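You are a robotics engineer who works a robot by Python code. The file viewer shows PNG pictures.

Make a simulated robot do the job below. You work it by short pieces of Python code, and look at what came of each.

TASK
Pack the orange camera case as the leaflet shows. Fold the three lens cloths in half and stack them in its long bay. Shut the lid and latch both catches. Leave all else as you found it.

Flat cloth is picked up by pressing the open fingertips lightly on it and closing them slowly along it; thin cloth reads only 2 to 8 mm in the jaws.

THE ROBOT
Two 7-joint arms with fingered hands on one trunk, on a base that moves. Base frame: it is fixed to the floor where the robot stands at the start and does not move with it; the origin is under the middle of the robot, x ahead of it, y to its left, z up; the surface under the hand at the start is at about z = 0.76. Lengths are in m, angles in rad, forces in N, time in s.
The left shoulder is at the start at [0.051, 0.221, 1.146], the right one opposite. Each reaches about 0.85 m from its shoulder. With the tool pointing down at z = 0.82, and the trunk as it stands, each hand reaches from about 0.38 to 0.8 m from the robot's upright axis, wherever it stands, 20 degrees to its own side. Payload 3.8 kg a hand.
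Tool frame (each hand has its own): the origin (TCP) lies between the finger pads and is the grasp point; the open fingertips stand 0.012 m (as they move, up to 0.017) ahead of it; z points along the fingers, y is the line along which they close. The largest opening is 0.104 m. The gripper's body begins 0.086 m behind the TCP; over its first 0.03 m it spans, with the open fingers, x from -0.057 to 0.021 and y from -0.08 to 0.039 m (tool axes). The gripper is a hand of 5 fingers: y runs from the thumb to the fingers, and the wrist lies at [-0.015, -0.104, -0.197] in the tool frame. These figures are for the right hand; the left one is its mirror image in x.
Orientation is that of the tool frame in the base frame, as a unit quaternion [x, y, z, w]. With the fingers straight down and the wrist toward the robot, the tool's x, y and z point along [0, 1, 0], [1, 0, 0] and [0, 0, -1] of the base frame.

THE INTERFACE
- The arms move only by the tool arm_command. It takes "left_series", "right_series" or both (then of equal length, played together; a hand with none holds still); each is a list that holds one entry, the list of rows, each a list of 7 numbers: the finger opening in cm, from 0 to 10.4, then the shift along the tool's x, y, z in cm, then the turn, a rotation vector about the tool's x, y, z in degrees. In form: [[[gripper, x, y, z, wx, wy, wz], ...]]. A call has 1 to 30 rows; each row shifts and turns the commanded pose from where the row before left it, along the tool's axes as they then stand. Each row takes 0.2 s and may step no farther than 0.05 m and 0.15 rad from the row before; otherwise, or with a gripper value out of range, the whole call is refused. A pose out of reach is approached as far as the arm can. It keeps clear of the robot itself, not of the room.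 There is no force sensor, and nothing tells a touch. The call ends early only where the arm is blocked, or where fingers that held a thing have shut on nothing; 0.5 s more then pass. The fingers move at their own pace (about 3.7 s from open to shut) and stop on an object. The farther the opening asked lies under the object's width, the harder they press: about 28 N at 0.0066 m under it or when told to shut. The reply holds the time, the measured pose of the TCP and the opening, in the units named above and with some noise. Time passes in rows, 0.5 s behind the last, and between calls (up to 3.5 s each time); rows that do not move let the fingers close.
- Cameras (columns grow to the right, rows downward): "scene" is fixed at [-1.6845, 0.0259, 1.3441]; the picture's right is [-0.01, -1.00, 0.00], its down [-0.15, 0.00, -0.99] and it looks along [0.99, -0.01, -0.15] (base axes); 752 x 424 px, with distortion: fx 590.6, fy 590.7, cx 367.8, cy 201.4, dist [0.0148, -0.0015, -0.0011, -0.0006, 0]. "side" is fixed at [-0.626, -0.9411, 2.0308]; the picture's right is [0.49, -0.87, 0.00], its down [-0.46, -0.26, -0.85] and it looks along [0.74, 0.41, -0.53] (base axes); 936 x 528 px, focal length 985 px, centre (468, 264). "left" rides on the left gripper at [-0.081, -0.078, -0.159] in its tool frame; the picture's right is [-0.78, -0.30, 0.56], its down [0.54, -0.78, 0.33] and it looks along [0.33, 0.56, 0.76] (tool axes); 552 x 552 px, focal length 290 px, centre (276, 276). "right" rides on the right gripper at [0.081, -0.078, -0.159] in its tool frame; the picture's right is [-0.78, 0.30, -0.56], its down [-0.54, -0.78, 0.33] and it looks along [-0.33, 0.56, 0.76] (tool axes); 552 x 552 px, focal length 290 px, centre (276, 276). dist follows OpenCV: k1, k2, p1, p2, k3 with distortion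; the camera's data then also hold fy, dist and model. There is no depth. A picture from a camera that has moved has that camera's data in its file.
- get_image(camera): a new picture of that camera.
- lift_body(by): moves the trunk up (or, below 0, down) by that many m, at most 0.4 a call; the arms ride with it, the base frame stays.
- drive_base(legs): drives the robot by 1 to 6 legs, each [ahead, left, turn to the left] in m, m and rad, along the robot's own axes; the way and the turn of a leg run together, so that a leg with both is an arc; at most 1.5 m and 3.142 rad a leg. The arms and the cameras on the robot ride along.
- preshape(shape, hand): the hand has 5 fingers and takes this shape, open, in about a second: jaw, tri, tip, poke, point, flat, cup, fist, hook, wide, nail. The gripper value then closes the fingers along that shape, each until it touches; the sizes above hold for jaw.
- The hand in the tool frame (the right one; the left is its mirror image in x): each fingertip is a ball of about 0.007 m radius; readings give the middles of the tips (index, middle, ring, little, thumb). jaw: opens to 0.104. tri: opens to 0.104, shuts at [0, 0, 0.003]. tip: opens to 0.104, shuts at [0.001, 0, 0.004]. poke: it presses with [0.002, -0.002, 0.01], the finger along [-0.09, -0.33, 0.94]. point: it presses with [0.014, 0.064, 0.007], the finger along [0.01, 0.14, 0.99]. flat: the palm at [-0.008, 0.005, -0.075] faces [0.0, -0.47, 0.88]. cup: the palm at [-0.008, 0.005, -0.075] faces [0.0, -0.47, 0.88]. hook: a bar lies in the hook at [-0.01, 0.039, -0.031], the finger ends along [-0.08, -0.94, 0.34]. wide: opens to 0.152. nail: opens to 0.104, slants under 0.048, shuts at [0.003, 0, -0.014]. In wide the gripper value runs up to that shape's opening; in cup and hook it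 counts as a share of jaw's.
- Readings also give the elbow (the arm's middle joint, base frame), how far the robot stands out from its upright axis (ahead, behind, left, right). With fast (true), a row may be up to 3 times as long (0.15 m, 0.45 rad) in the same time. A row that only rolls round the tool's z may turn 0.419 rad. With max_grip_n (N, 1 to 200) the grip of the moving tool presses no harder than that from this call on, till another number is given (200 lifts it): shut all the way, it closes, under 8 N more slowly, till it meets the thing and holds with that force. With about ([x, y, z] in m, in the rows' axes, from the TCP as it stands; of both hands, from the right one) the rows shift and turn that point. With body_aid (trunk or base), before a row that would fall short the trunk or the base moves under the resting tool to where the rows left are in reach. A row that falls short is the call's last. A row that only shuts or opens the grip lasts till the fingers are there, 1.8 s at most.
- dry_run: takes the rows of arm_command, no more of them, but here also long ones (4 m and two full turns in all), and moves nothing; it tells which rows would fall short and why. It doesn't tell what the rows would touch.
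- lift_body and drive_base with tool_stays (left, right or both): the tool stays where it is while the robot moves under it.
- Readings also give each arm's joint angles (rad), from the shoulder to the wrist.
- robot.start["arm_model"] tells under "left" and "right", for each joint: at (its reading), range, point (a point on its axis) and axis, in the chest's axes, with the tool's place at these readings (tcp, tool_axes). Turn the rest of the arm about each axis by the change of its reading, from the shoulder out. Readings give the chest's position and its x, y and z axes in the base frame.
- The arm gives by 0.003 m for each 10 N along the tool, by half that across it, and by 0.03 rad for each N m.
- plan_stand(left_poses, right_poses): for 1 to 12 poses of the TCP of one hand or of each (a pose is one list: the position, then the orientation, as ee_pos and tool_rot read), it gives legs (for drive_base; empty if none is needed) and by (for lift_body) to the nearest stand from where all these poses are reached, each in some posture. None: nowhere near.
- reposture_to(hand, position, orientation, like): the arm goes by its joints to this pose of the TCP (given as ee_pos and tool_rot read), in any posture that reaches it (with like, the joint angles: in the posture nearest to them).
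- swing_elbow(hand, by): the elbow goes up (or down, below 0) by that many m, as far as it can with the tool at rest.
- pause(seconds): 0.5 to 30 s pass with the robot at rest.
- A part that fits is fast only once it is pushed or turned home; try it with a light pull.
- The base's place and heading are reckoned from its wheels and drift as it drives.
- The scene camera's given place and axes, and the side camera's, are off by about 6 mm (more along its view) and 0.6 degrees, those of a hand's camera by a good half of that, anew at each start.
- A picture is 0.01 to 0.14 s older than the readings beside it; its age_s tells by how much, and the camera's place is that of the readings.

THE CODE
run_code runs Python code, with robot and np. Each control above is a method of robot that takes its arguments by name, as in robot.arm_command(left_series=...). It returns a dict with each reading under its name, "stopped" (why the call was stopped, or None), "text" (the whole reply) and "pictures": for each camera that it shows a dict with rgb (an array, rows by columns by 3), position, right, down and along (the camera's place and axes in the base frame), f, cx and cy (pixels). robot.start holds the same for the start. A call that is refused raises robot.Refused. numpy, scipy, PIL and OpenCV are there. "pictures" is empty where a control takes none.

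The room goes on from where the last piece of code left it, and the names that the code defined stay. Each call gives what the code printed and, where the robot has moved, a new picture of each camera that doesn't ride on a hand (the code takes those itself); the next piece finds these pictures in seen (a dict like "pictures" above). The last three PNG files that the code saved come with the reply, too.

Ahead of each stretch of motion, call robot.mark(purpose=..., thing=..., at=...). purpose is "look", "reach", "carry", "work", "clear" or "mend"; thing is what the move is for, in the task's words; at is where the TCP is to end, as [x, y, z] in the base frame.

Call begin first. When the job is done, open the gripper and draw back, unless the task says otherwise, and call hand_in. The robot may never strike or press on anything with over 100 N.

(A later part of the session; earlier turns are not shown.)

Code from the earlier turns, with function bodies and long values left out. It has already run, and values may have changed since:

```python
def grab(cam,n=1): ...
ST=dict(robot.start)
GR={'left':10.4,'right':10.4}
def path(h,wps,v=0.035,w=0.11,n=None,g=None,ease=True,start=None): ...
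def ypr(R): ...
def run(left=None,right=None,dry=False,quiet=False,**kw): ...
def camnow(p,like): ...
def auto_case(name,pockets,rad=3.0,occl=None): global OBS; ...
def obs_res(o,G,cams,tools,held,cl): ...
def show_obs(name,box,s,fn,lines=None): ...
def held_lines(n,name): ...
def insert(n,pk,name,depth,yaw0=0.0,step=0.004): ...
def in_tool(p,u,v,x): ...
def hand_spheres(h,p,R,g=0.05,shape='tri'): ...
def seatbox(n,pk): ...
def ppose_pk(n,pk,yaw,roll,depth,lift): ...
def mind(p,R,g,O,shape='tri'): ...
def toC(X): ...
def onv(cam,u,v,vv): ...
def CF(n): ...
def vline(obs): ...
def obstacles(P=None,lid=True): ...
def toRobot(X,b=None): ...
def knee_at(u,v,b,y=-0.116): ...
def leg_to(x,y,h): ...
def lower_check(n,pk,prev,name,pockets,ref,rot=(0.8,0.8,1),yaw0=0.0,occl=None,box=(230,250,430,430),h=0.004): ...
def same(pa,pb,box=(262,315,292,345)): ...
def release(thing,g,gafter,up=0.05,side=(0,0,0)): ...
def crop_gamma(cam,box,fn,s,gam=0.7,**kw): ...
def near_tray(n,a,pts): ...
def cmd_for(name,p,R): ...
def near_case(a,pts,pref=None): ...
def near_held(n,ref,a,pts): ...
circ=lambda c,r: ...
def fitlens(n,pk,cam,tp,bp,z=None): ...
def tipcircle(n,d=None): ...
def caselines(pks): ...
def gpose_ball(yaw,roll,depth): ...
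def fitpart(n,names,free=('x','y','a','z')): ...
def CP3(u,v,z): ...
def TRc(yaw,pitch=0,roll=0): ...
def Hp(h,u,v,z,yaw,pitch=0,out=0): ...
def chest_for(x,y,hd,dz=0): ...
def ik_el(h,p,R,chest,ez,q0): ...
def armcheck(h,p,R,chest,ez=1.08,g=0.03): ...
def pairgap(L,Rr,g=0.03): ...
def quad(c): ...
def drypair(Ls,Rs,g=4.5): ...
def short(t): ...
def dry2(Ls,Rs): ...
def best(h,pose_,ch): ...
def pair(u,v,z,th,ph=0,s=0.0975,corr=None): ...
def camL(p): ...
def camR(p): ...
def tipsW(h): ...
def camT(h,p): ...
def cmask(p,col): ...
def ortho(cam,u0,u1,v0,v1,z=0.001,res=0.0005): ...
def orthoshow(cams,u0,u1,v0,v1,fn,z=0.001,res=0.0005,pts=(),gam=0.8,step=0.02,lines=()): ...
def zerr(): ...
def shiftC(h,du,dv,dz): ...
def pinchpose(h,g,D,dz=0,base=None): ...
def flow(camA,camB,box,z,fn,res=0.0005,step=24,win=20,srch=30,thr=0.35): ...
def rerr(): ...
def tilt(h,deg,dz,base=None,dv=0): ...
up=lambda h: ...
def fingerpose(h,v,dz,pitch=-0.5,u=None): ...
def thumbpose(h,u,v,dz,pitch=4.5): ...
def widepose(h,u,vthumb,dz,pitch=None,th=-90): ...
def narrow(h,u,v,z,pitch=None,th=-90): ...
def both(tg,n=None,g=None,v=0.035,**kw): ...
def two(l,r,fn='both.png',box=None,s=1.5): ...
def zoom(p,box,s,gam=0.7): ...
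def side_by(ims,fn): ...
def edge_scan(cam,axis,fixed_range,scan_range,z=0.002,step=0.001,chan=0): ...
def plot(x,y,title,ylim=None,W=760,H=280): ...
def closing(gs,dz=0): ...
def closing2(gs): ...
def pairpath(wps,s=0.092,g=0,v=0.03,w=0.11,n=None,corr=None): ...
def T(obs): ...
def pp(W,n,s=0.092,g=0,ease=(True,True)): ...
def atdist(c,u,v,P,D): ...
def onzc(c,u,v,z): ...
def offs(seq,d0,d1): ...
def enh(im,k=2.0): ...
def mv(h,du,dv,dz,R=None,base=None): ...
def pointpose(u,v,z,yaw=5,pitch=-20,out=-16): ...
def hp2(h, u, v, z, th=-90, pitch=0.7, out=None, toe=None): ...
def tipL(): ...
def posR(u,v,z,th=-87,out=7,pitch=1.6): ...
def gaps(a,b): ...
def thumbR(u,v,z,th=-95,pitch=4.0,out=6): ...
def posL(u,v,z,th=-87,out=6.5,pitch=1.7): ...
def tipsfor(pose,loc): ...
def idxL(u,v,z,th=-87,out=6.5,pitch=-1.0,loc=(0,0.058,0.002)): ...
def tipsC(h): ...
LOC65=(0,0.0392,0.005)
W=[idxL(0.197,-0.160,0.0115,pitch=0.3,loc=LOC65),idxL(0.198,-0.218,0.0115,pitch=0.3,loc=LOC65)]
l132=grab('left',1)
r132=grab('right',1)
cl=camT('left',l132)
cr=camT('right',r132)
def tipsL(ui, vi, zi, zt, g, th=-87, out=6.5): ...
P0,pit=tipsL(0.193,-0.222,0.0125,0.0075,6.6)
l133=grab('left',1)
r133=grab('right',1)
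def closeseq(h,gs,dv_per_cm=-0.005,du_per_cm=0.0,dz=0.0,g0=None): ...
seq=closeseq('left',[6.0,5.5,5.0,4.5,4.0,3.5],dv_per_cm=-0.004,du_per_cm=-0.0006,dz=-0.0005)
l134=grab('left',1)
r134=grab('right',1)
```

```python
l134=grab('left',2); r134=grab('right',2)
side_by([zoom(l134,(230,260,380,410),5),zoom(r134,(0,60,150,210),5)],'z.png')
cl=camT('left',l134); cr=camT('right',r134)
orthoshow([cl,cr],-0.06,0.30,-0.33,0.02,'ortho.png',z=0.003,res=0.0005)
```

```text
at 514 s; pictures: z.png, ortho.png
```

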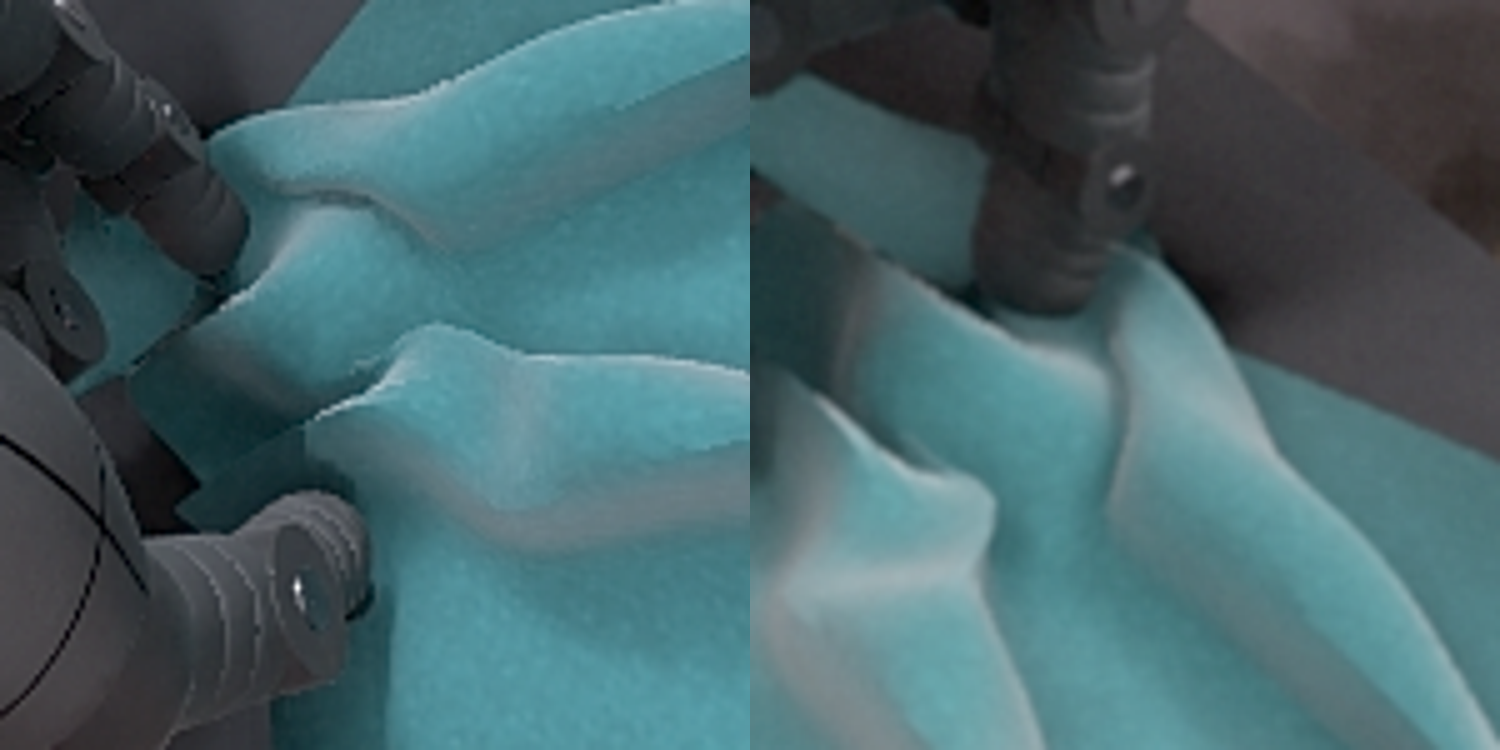

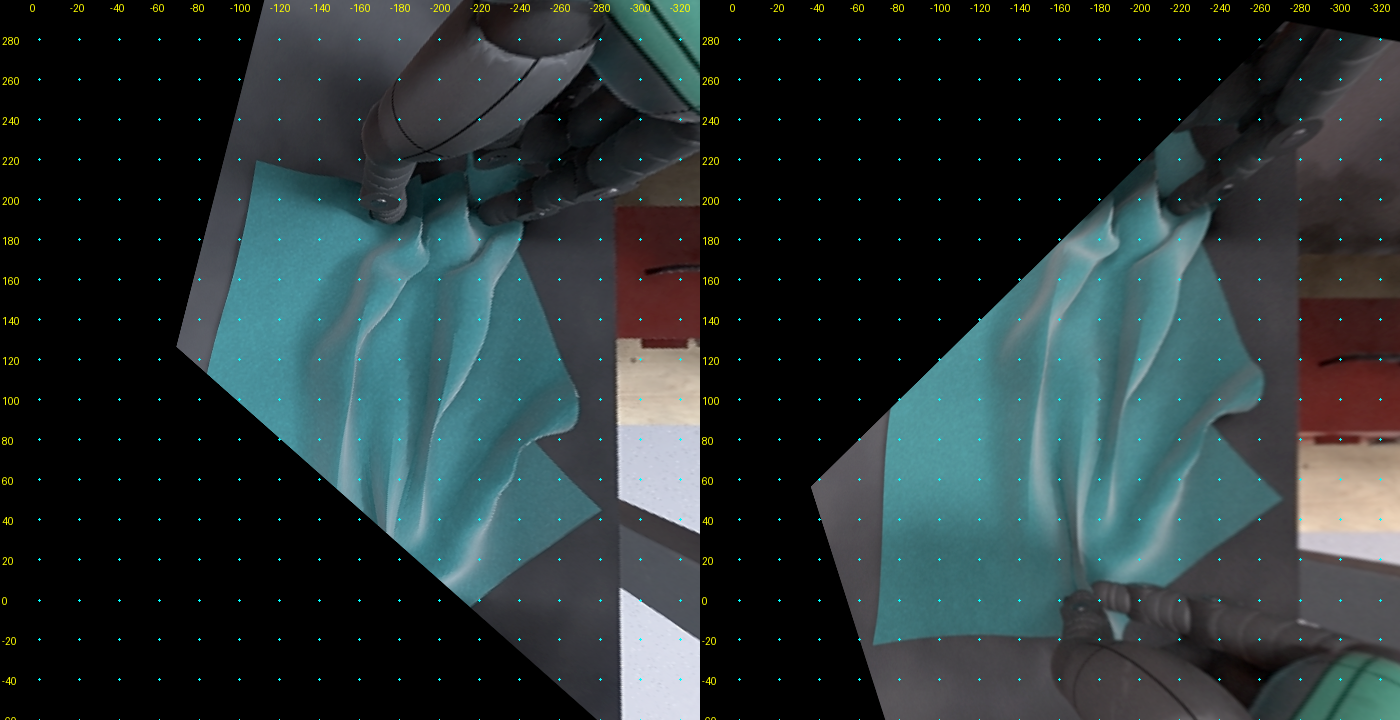

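```python
seq=closeseq('left',[4.0,4.5,5.0,5.4],dv_per_cm=-0.005,du_per_cm=0,dz=0)
print([ (np.round(toC(s[0]),4),s[-1]) for s in seq])
r=run(left=seq)
print(tipsC('left'),ST['left_fingertips'][0],ST['left_fingertips'][4],zerr())
l135=grab('left',1); r135=grab('right',1)
side_by([zoom(l135,(230,260,380,410),5),zoom(r135,(0,60,150,210),5)],'z.png')
cl=camT('left',l135); cr=camT('right',r135)
orthoshow([cl,cr],-0.06,0.30,-0.33,0.02,'ortho.png',z=0.003,res=0.0005)
```

```text
[(array([ 0.1937, -0.1914,  0.0125]), 4.0), (array([ 0.1937, -0.1889,  0.0125]), 4.5), (array([ 0.1937, -0.1864,  0.0125]), 5.0), (array([ 0.1937, -0.1844,  0.0125]), 5.4)]
NOTE ["left joints allow a turn about the tool's z of: [0.524, -2.618]"]
left pos [ 0.7243 -0.1406  0.7725] ypr [-98.9   4.3  -6.1] err [-1.2 -0.5  1.8] [ 0.   0.4 -0. ] grip 0.0564 q [ 1.01  0.34 -1.16  1.13  1.46 -0.88 -0.66] elbow [0.654, 0.2709, 1.0181]
t 515.8 base [0.2694, 0.1623, -0.548] chest [0.2702, 0.1627, 1.1869] stopped None
(array([ 0.1918, -0.2194,  0.0126]), array([ 0.194 , -0.1478,  0.0081])) [0.0015, 0.0341, 0.004] [-0.0001, -0.0376, 0.0034] {'left': np.float64(1.8), 'right': np.float64(-0.3)}
at 516 s; pictures: scene, side, z.png, ortho.png
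```

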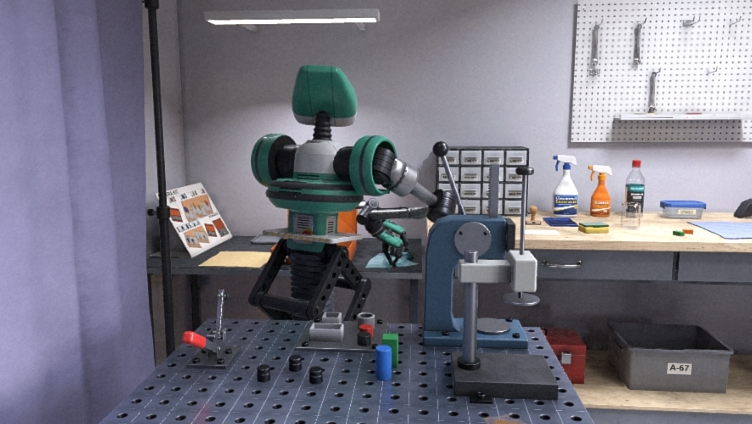

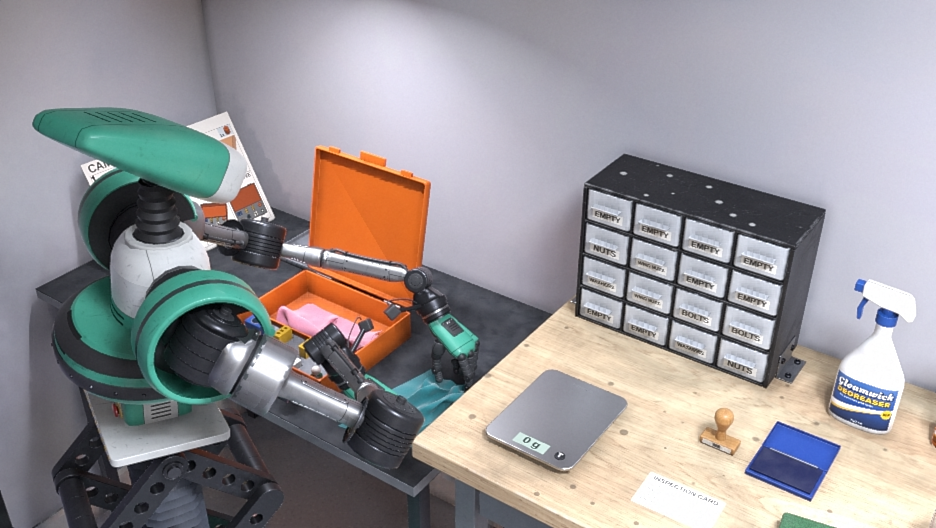

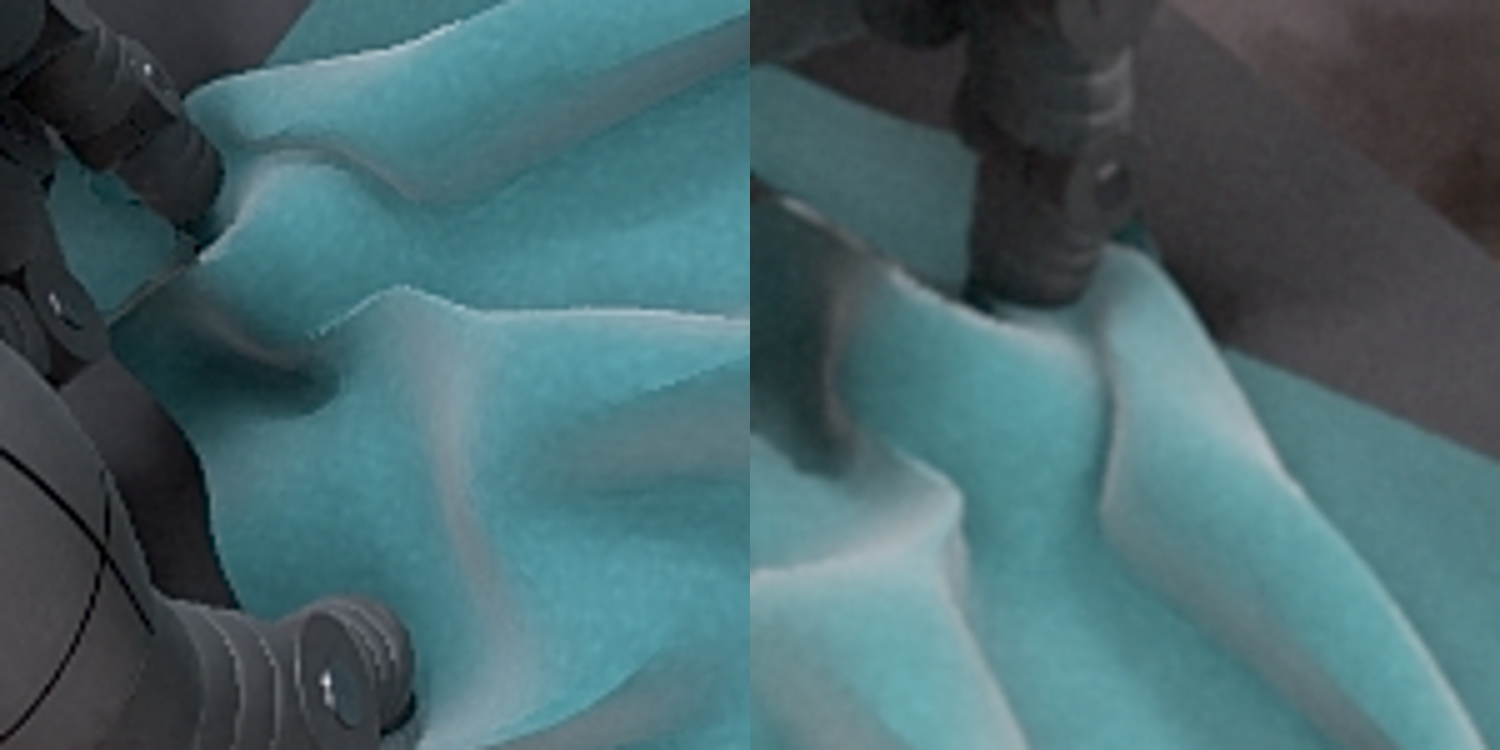

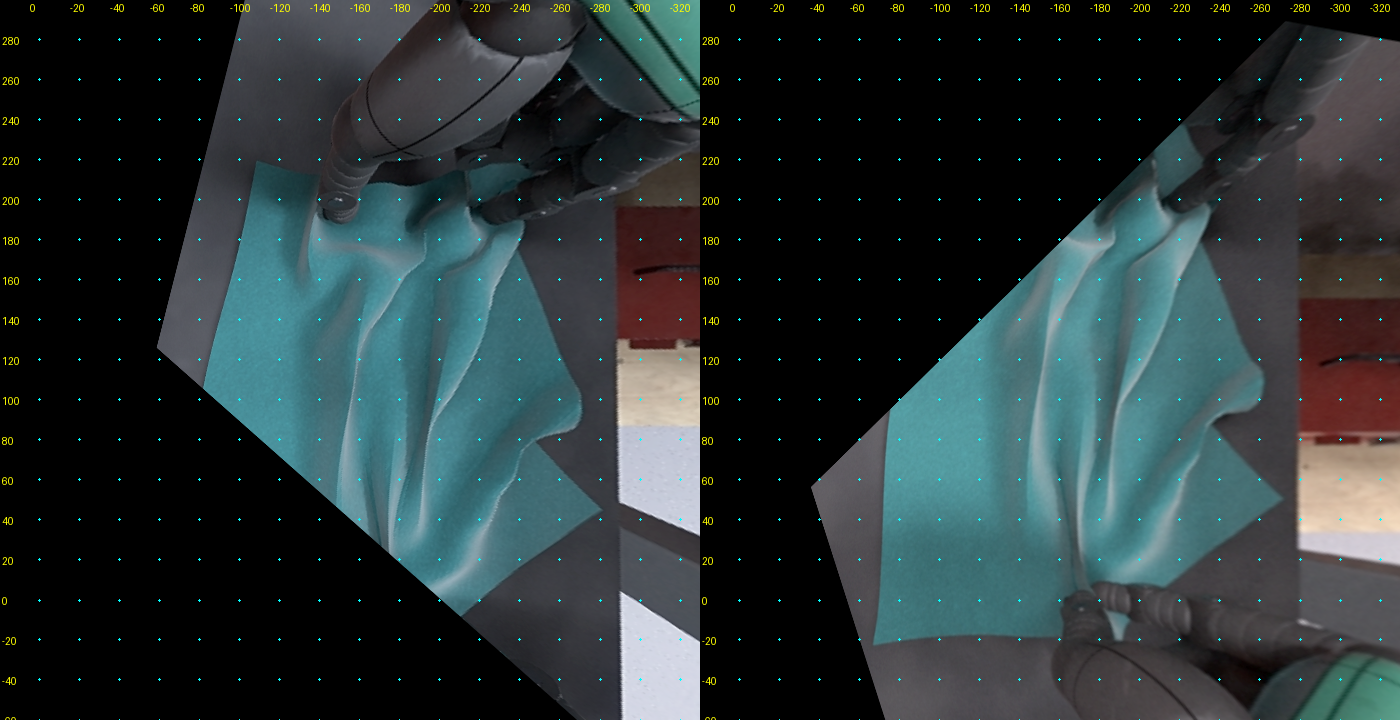

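```python
def tseq(items,**kw):
    out=[]; st=None
    for (ui,vi,zi,zt,g) in items:
        p,pit=tipsL(ui,vi,zi,zt,g,**kw)
        out+=path('left',[p],n=1,g=g,start=st) if st is not None else path('left',[p],n=1,g=g)
        st=p
    return out
items=[(0.1935,-0.2205,0.0125,0.0125,5.4),(0.194,-0.2205,0.013,0.016,4.9),(0.1945,-0.2205,0.013,0.017,4.3),(0.195,-0.2205,0.013,0.017,3.7),(0.1955,-0.2205,0.013,0.0155,3.1),(0.196,-0.2205,0.0125,0.012,2.6),(0.196,-0.2205,0.012,0.009,2.6)]
seq=tseq(items)
print([ (np.round(toC(s[0]),4),np.round(ypr(s[1]),1),s[-1]) for s in seq])
r=run(left=seq)
print(tipsC('left'),ST['left_fingertips'][0],ST['left_fingertips'][4],zerr())
l136=grab('left',1); r136=grab('right',1)
side_by([zoom(l136,(230,260,380,410),5),zoom(r136,(0,60,150,210),5)],'z.png')
```

```text
[(array([ 0.1957, -0.1865,  0.0155]), array([-98.9,   0.8,  -6.5]), 5.4), (array([ 0.196 , -0.1892,  0.0175]), array([-98.9,  -1.8,  -6.5]), 4.9), (array([ 0.1964, -0.1923,  0.018 ]), array([-98.9,  -3. ,  -6.5]), 4.3), (array([ 0.1967, -0.1953,  0.018 ]), array([-98.9,  -3.4,  -6.5]), 3.7), (array([ 0.1971, -0.1982,  0.0172]), array([-98.9,  -1.9,  -6.5]), 3.1), (array([ 0.1974, -0.2004,  0.0152]), array([-98.9,   2.1,  -6.5]), 2.6), (array([ 0.1975, -0.2003,  0.0135]), array([-98.9,   5.7,  -6.5]), 2.6)]
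NOTE ["left joints allow a turn about the tool's z of: [0.524, -2.443]"]
left pos [ 0.7272 -0.156   0.7727] ypr [-98.7   5.5  -6. ] err [-0.4  0.3  1. ] [ 0.2  0.5 -0.2] grip 0.0173 q [ 1.03  0.28 -1.16  1.05  1.49 -0.86 -0.7 ] elbow [0.651, 0.256, 1.0199]
t 517.7 base [0.2695, 0.1624, -0.548] chest [0.2704, 0.163, 1.1872] stopped None
(array([ 0.1921, -0.2053,  0.0152]), array([ 0.2033, -0.2007,  0.0181])) [-0.0046, 0.0055, 0.0002] [0.0059, 0.0007, -0.0043] {'left': np.float64(1.0), 'right': np.float64(-0.2)}
at 518 s; pictures: scene, side, z.png
```

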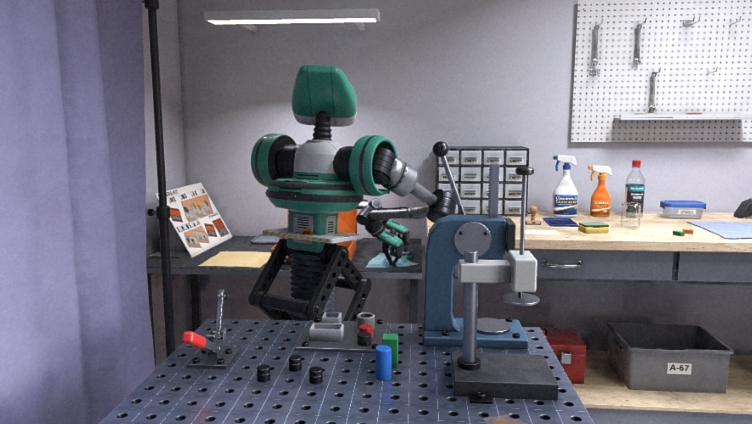

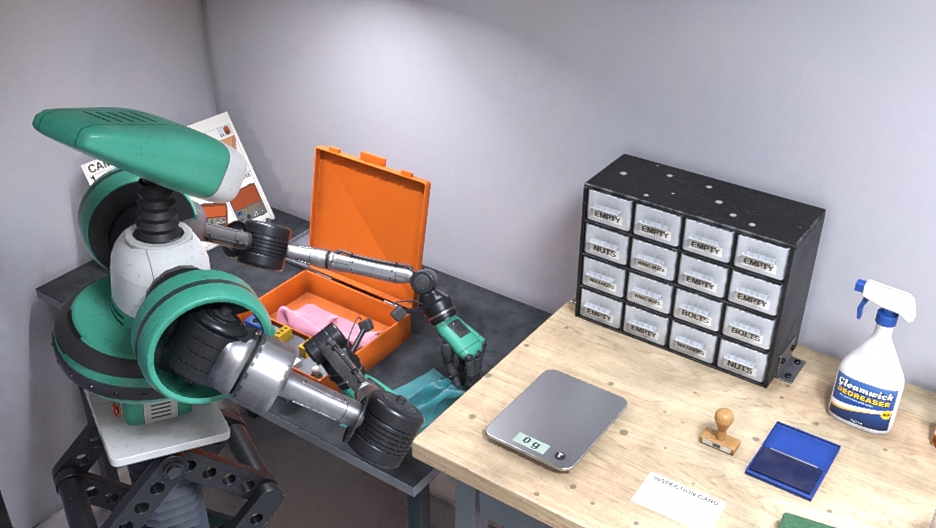

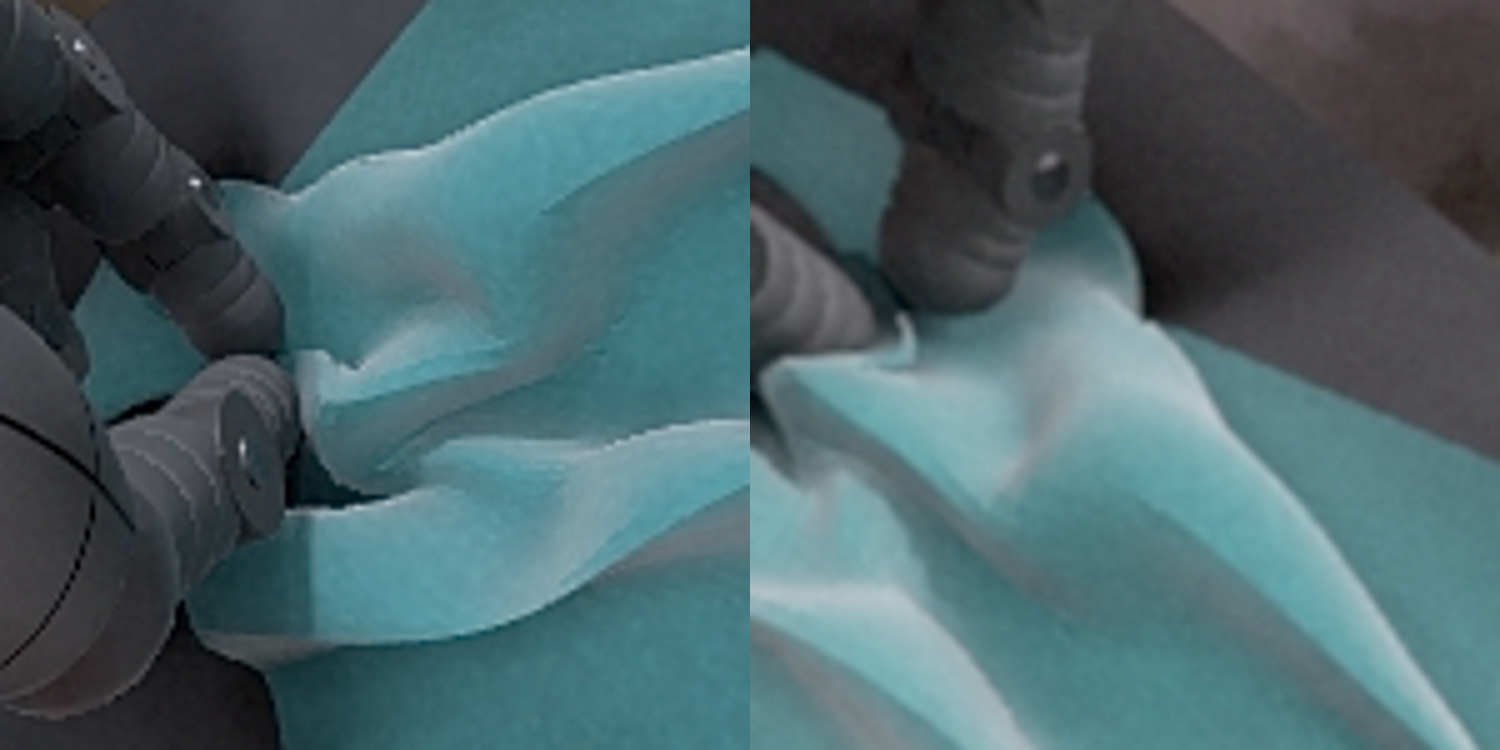

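```python
l137=grab('left',1); r137=grab('right',1)
side_by([zoom(l137,(230,260,380,410),5),zoom(r137,(0,60,150,210),5)],'z.png')
two(l137,r137,'both.png')
print(r['text'][:1500])
```

```text
time_s: 517.7
left_ee_pos: [0.7272, -0.156, 0.7727]
left_tool_rot: [0.994, -0.078, -0.056, 0.044]
left_grip_width: 0.0173
left_shape: tip
left_fingertips: [[-0.0046, 0.0055, 0.0002], [0.0086, -0.0038, -0.0533], [0.0235, -0.0069, -0.0601], [0.0358, -0.0083, -0.0663], [0.0059, 0.0007, -0.0043]]
left_joint angles: [1.031, 0.284, -1.162, 1.054, 1.489, -0.857, -0.702]
left_elbow: [0.651, 0.256, 1.0199]
right_ee_pos: [0.5368, -0.1082, 0.7751]
right_tool_rot: [0.999, 0.01, 0.047, 0.006]
right_grip_width: 0.0044
right_shape: tip
right_fingertips: [[0.0015, 0.0033, 0.002], [-0.0075, -0.0021, -0.058], [-0.0248, -0.0049, -0.0648], [-0.0375, -0.0044, -0.0693], [-0.0028, -0.0066, 0.0015]]
right_joint angles: [1.056, 0.532, -1.672, 2.021, 0.463, -1.953, 2.536]
right_elbow: [0.3101, -0.2641, 1.0271]
left joints allow a turn about the tool's z of: [0.524, -2.443]
trunk travel left (down, up): [-0.259, 0.197]
robot x, y, heading: [0.2695, 0.1624, -0.548]
stands out: [0.63, 0.35, 0.36, 0.4]
chest position: [0.2704, 0.163, 1.1872]
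chest axes: [[0.8502, -0.5162, -0.1034], [0.519, 0.8548, -0.0001], [0.0884, -0.0535, 0.9946]]
at 518 s; pictures: z.png, both.png
```

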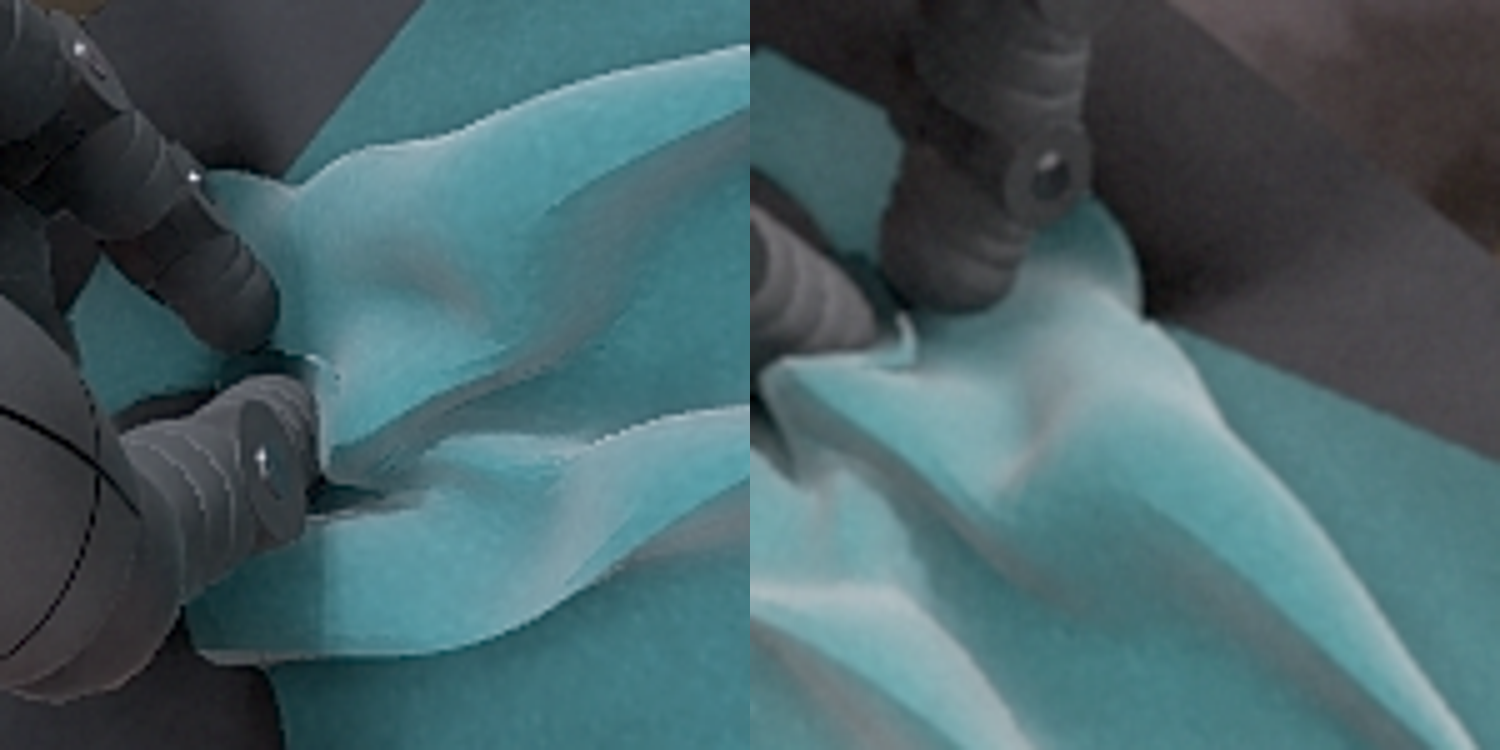

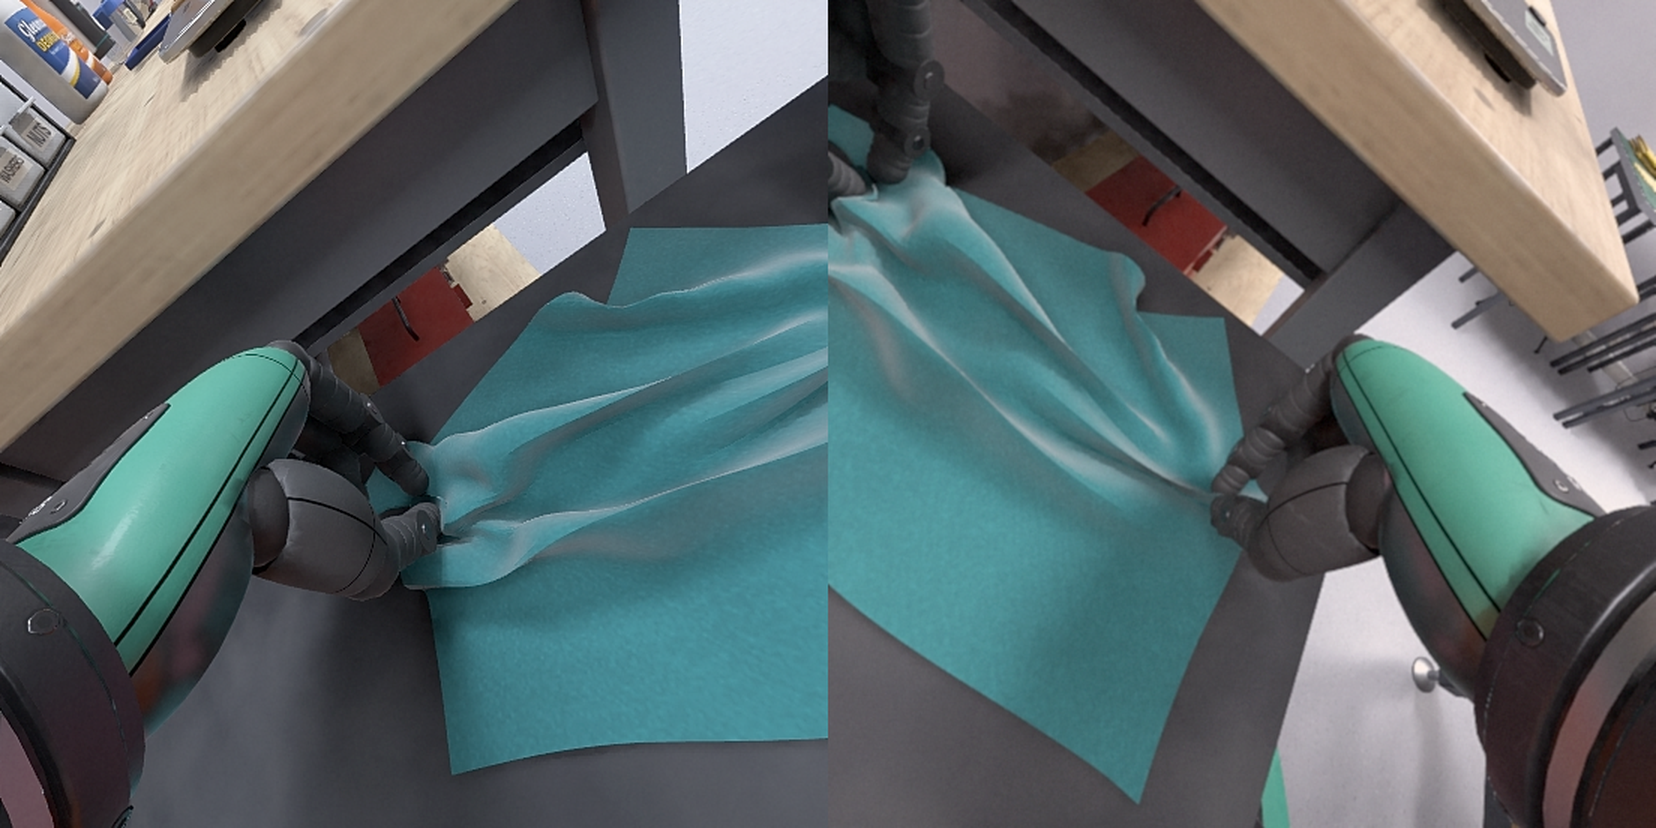

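```python
p=posL(0.200,-0.198,0.036,pitch=2.0)
seq=path('left',[mv('left',0.003,0,0.010),p],n=4,g=3.6)
r=run(left=seq)
print(tipsC('left'),ST['left_fingertips'][0],ST['left_fingertips'][4],zerr())
l138=grab('left',1); r138=grab('right',1)
side_by([zoom(l138,(230,260,380,410),5),zoom(r138,(0,60,150,210),5)],'z.png')
cl=camT('left',l138); cr=camT('right',r138)
orthoshow([cl,cr],-0.06,0.30,-0.33,0.02,'ortho.png',z=0.003,res=0.0005)
```

```text
NOTE ["left joints allow a turn about the tool's z of: [0.524, -2.443]"]
left pos [ 0.7302 -0.1542  0.795 ] ypr [-98.9   2.1  -6.1] err [-0.2  0.   0.7] [-0.1  0.4 -0. ] grip 0.0354 q [ 1.09  0.29 -1.18  1.08  1.45 -0.93 -0.61] elbow [0.6589, 0.252, 1.0341]
t 519.5 base [0.2694, 0.1623, -0.548] chest [0.2705, 0.1629, 1.1872] stopped None
(array([ 0.198 , -0.2233,  0.0336]), array([ 0.2003, -0.1719,  0.0323])) [0.0, 0.0252, 0.0041] [-0.0005, -0.0262, 0.0036] {'left': np.float64(0.7), 'right': np.float64(-0.4)}
at 520 s; pictures: scene, side, z.png, ortho.png
```

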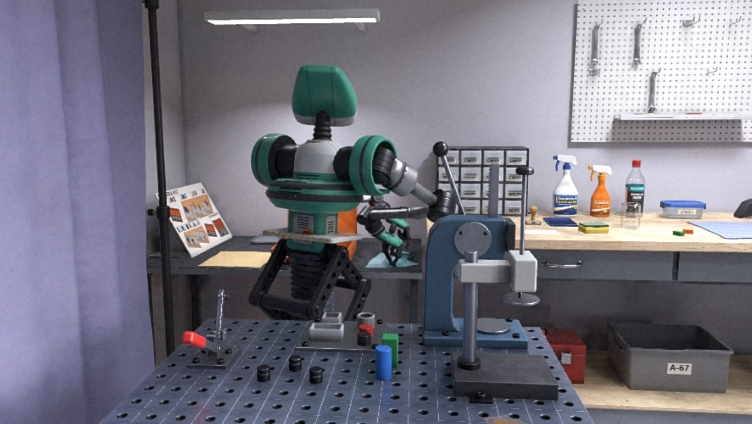

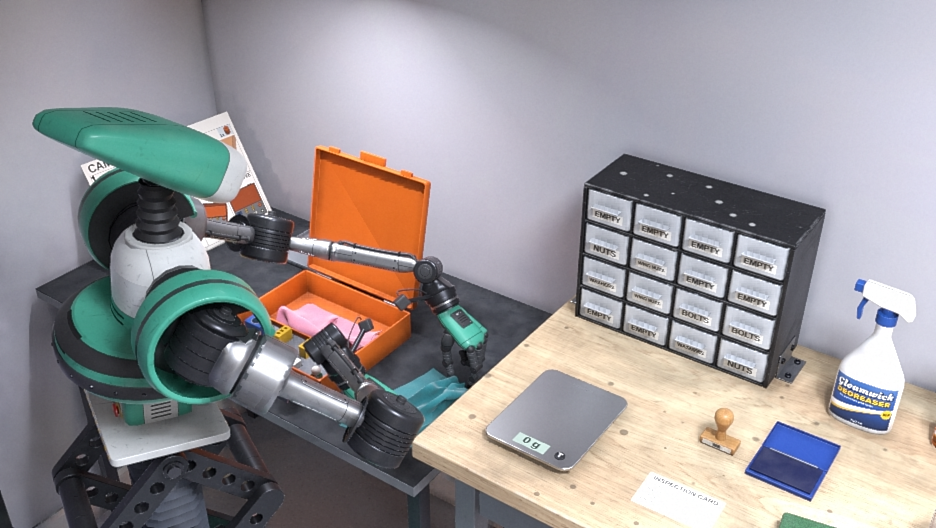

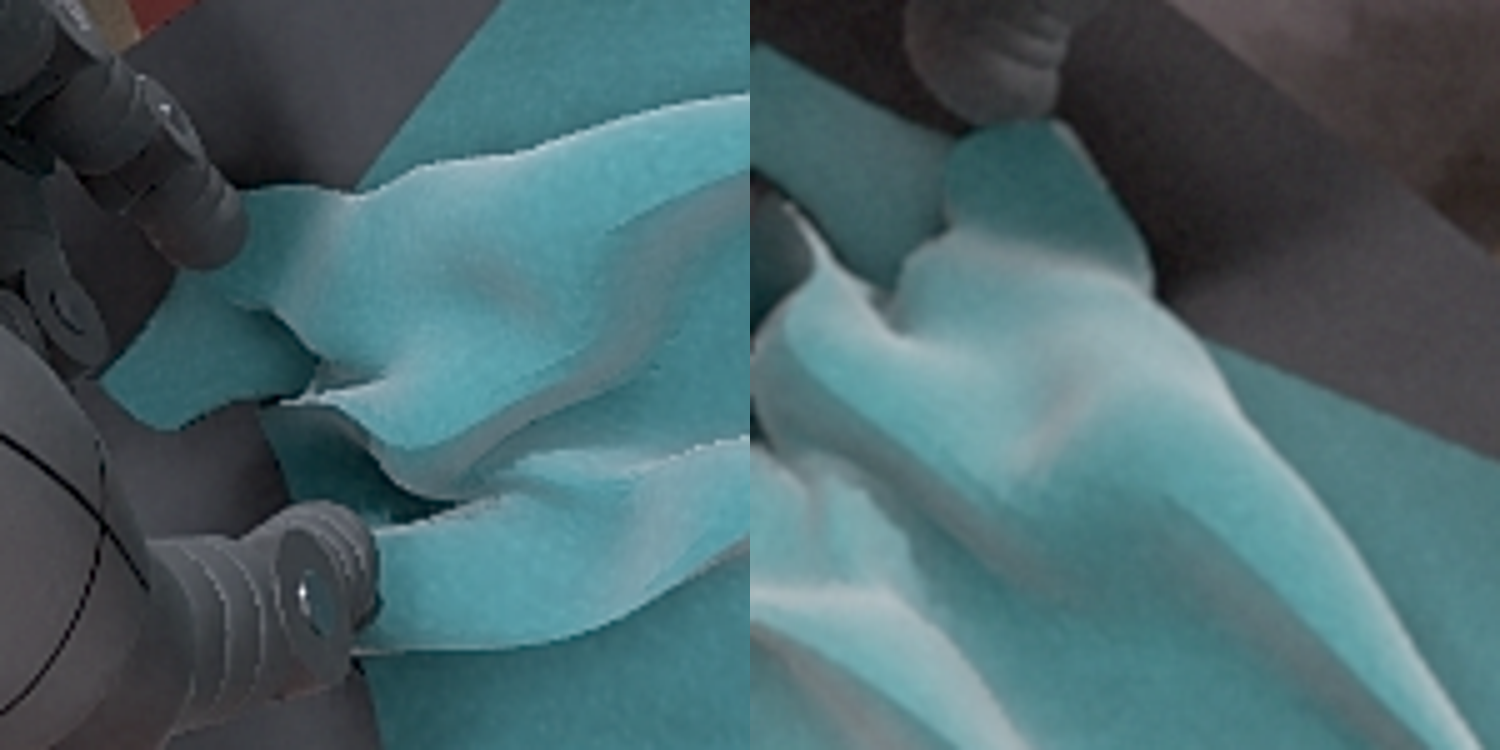

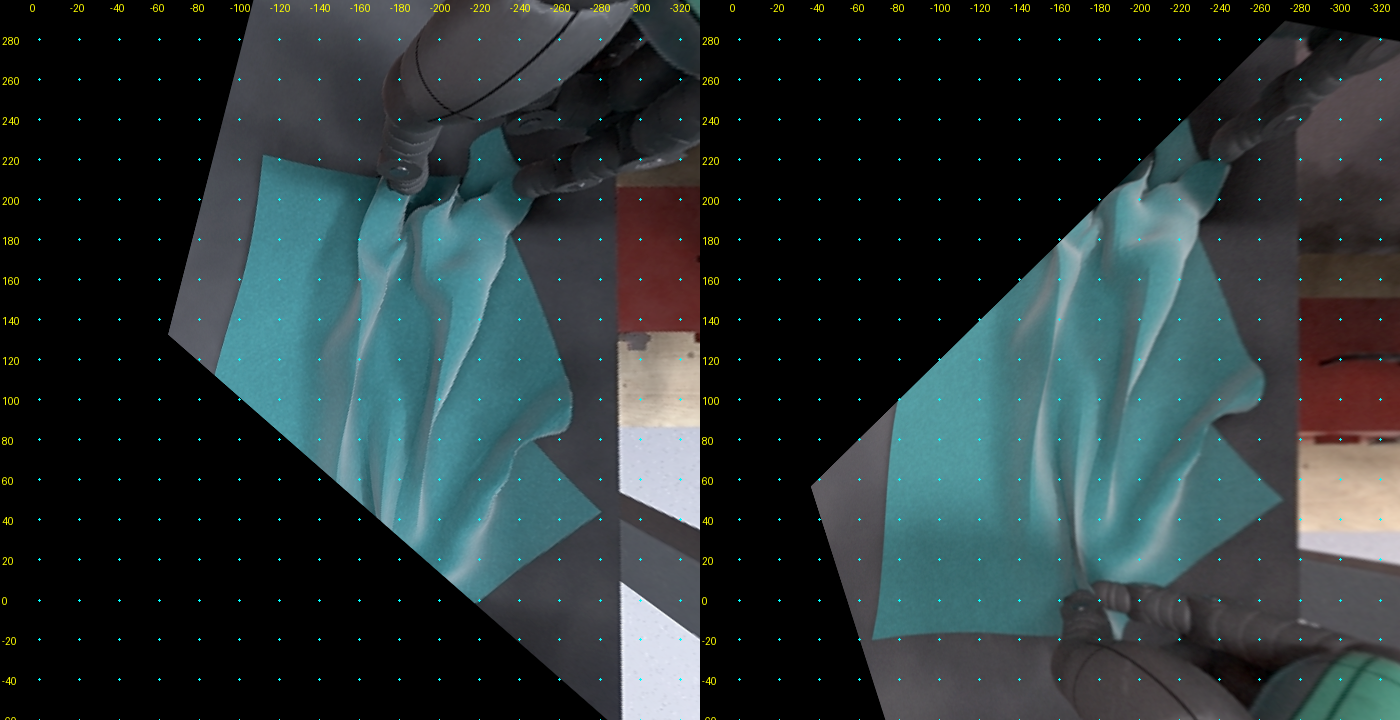

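```python
items=[(0.191,-0.226,0.035,0.034,3.0),(0.185,-0.2265,0.034,0.033,2.6),(0.184,-0.226,0.031,0.029,2.6),(0.183,-0.223,0.025,0.022,2.6),(0.183,-0.219,0.018,0.015,2.6),(0.183,-0.216,0.0135,0.0105,2.6)]
seq=tseq(items)
r=run(left=seq)
print(tipsC('left'),ST['left_fingertips'][0],ST['left_fingertips'][4],zerr())
l139=grab('left',1); r139=grab('right',1)
side_by([zoom(l139,(230,260,380,410),5),zoom(r139,(0,60,150,210),5)],'z.png')
```

```text
NOTE ["left joints allow a turn about the tool's z of: [0.698, -2.618]"]
left pos [ 0.7147 -0.1504  0.7743] ypr [-98.7   5.6  -6.1] err [-0.5  0.1  1.1] [ 0.   0.4 -0.2] grip 0.0255 q [ 1.    0.32 -1.16  1.14  1.45 -0.85 -0.64] elbow [0.651, 0.268, 1.0161]
t 521.2 base [0.2694, 0.1623, -0.548] chest [0.2703, 0.1628, 1.1873] stopped None
(array([ 0.1822, -0.2154,  0.0138]), array([ 0.1844, -0.1759,  0.0112])) [-0.0004, 0.0194, 0.0042] [-0.0002, -0.0203, 0.0029] {'left': np.float64(1.1), 'right': np.float64(-0.4)}
at 521 s; pictures: scene, side, z.png
```

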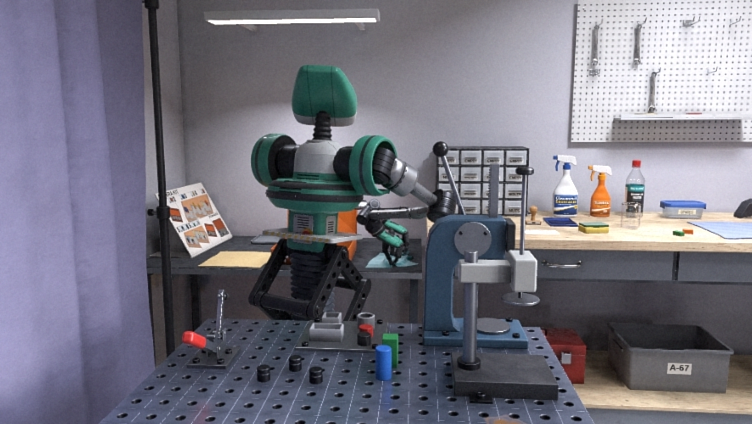

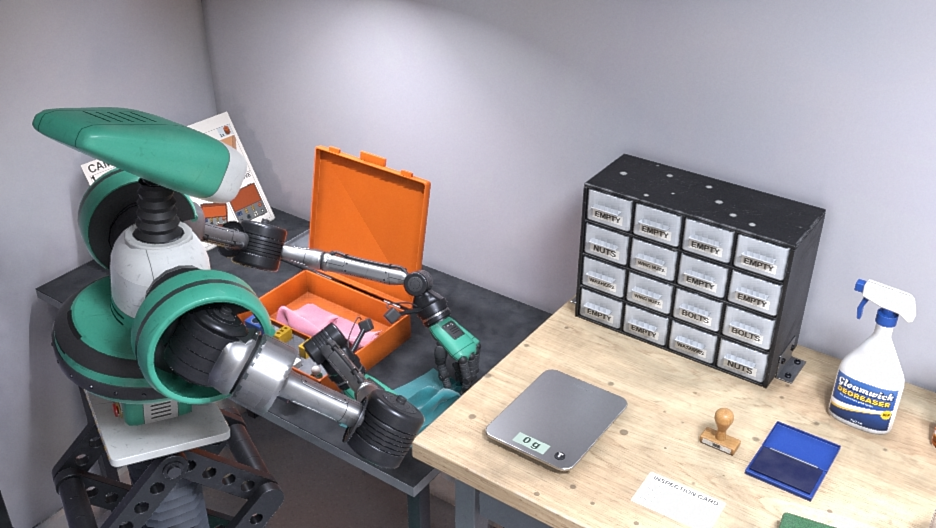

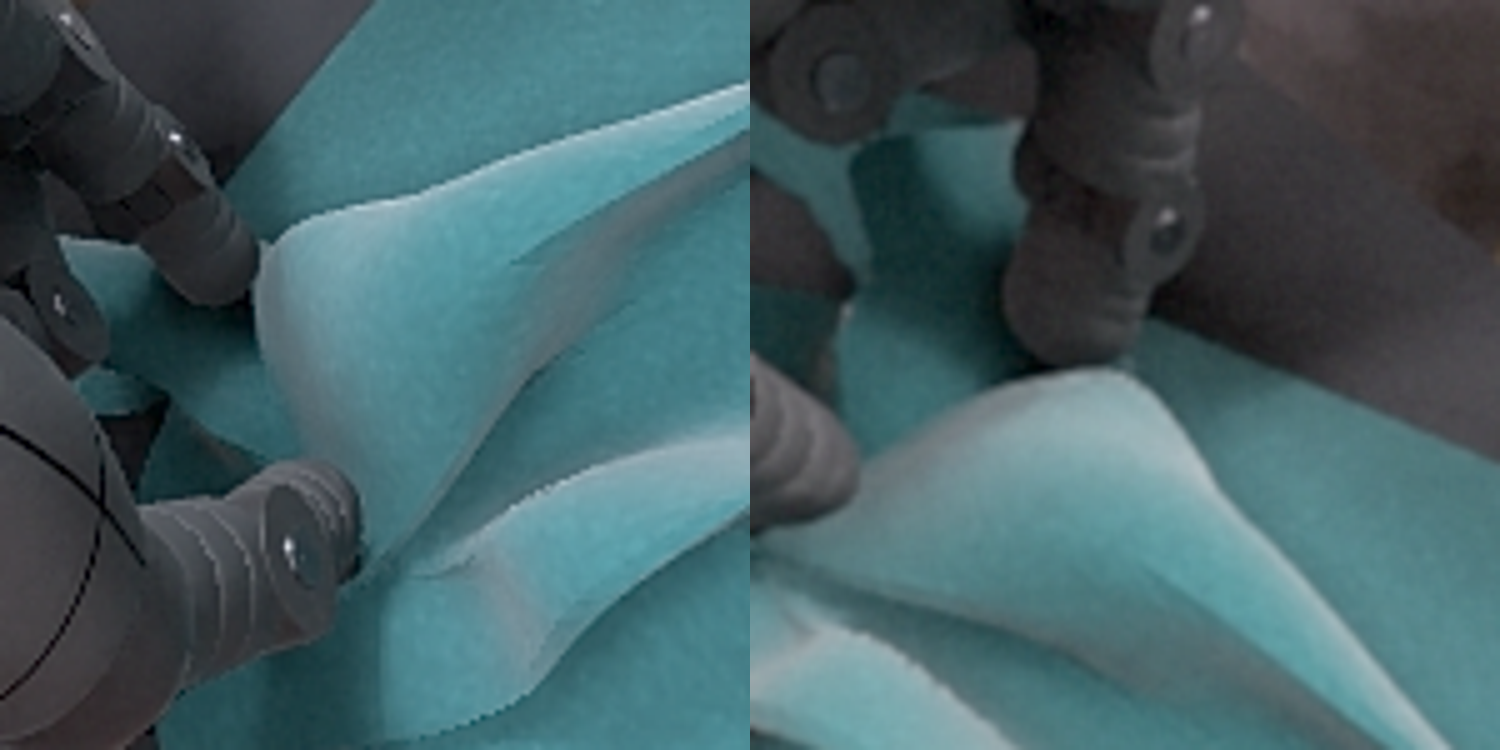

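```python
items=[(0.183,-0.216,0.0125,0.0135,3.1),(0.183,-0.216,0.012,0.0135,3.6),(0.183,-0.216,0.012,0.012,4.1),(0.183,-0.216,0.012,0.0105,4.6),(0.183,-0.216,0.012,0.010,5.1),(0.183,-0.216,0.012,0.0095,5.6),(0.183,-0.216,0.012,0.0095,6.1),(0.183,-0.216,0.012,0.0095,6.6)]
seq=tseq(items)
r=run(left=seq)
print(tipsC('left'),ST['left_fingertips'][0],ST['left_fingertips'][4],zerr())
l140=grab('left',1); r140=grab('right',1)
side_by([zoom(l140,(230,260,400,430),4.4),zoom(r140,(0,60,170,230),4.4)],'z.png')
cl=camT('left',l140); cr=camT('right',r140)
orthoshow([cl,cr],-0.06,0.30,-0.33,0.02,'ortho.png',z=0.003,res=0.0005)
```

```text
NOTE ["left joints allow a turn about the tool's z of: [0.698, -2.618]"]
left pos [ 0.7179 -0.131   0.7727] ypr [-98.7   2.7  -6.2] err [-0.3 -0.2  0.7] [-0.2  0.3 -0.2] grip 0.07 q [ 1.03  0.37 -1.2   1.19  1.45 -0.87 -0.6 ] elbow [0.6579, 0.279, 1.022]
t 523.2 base [0.2694, 0.1623, -0.548] chest [0.2701, 0.1628, 1.1877] stopped None
(array([ 0.1831, -0.2158,  0.0126]), array([ 0.1858, -0.1305,  0.0099])) [0.0003, 0.0396, 0.0037] [-0.0013, -0.0458, 0.0026] {'left': np.float64(0.7), 'right': np.float64(-0.4)}
at 523 s; pictures: scene, side, z.png, ortho.png
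```

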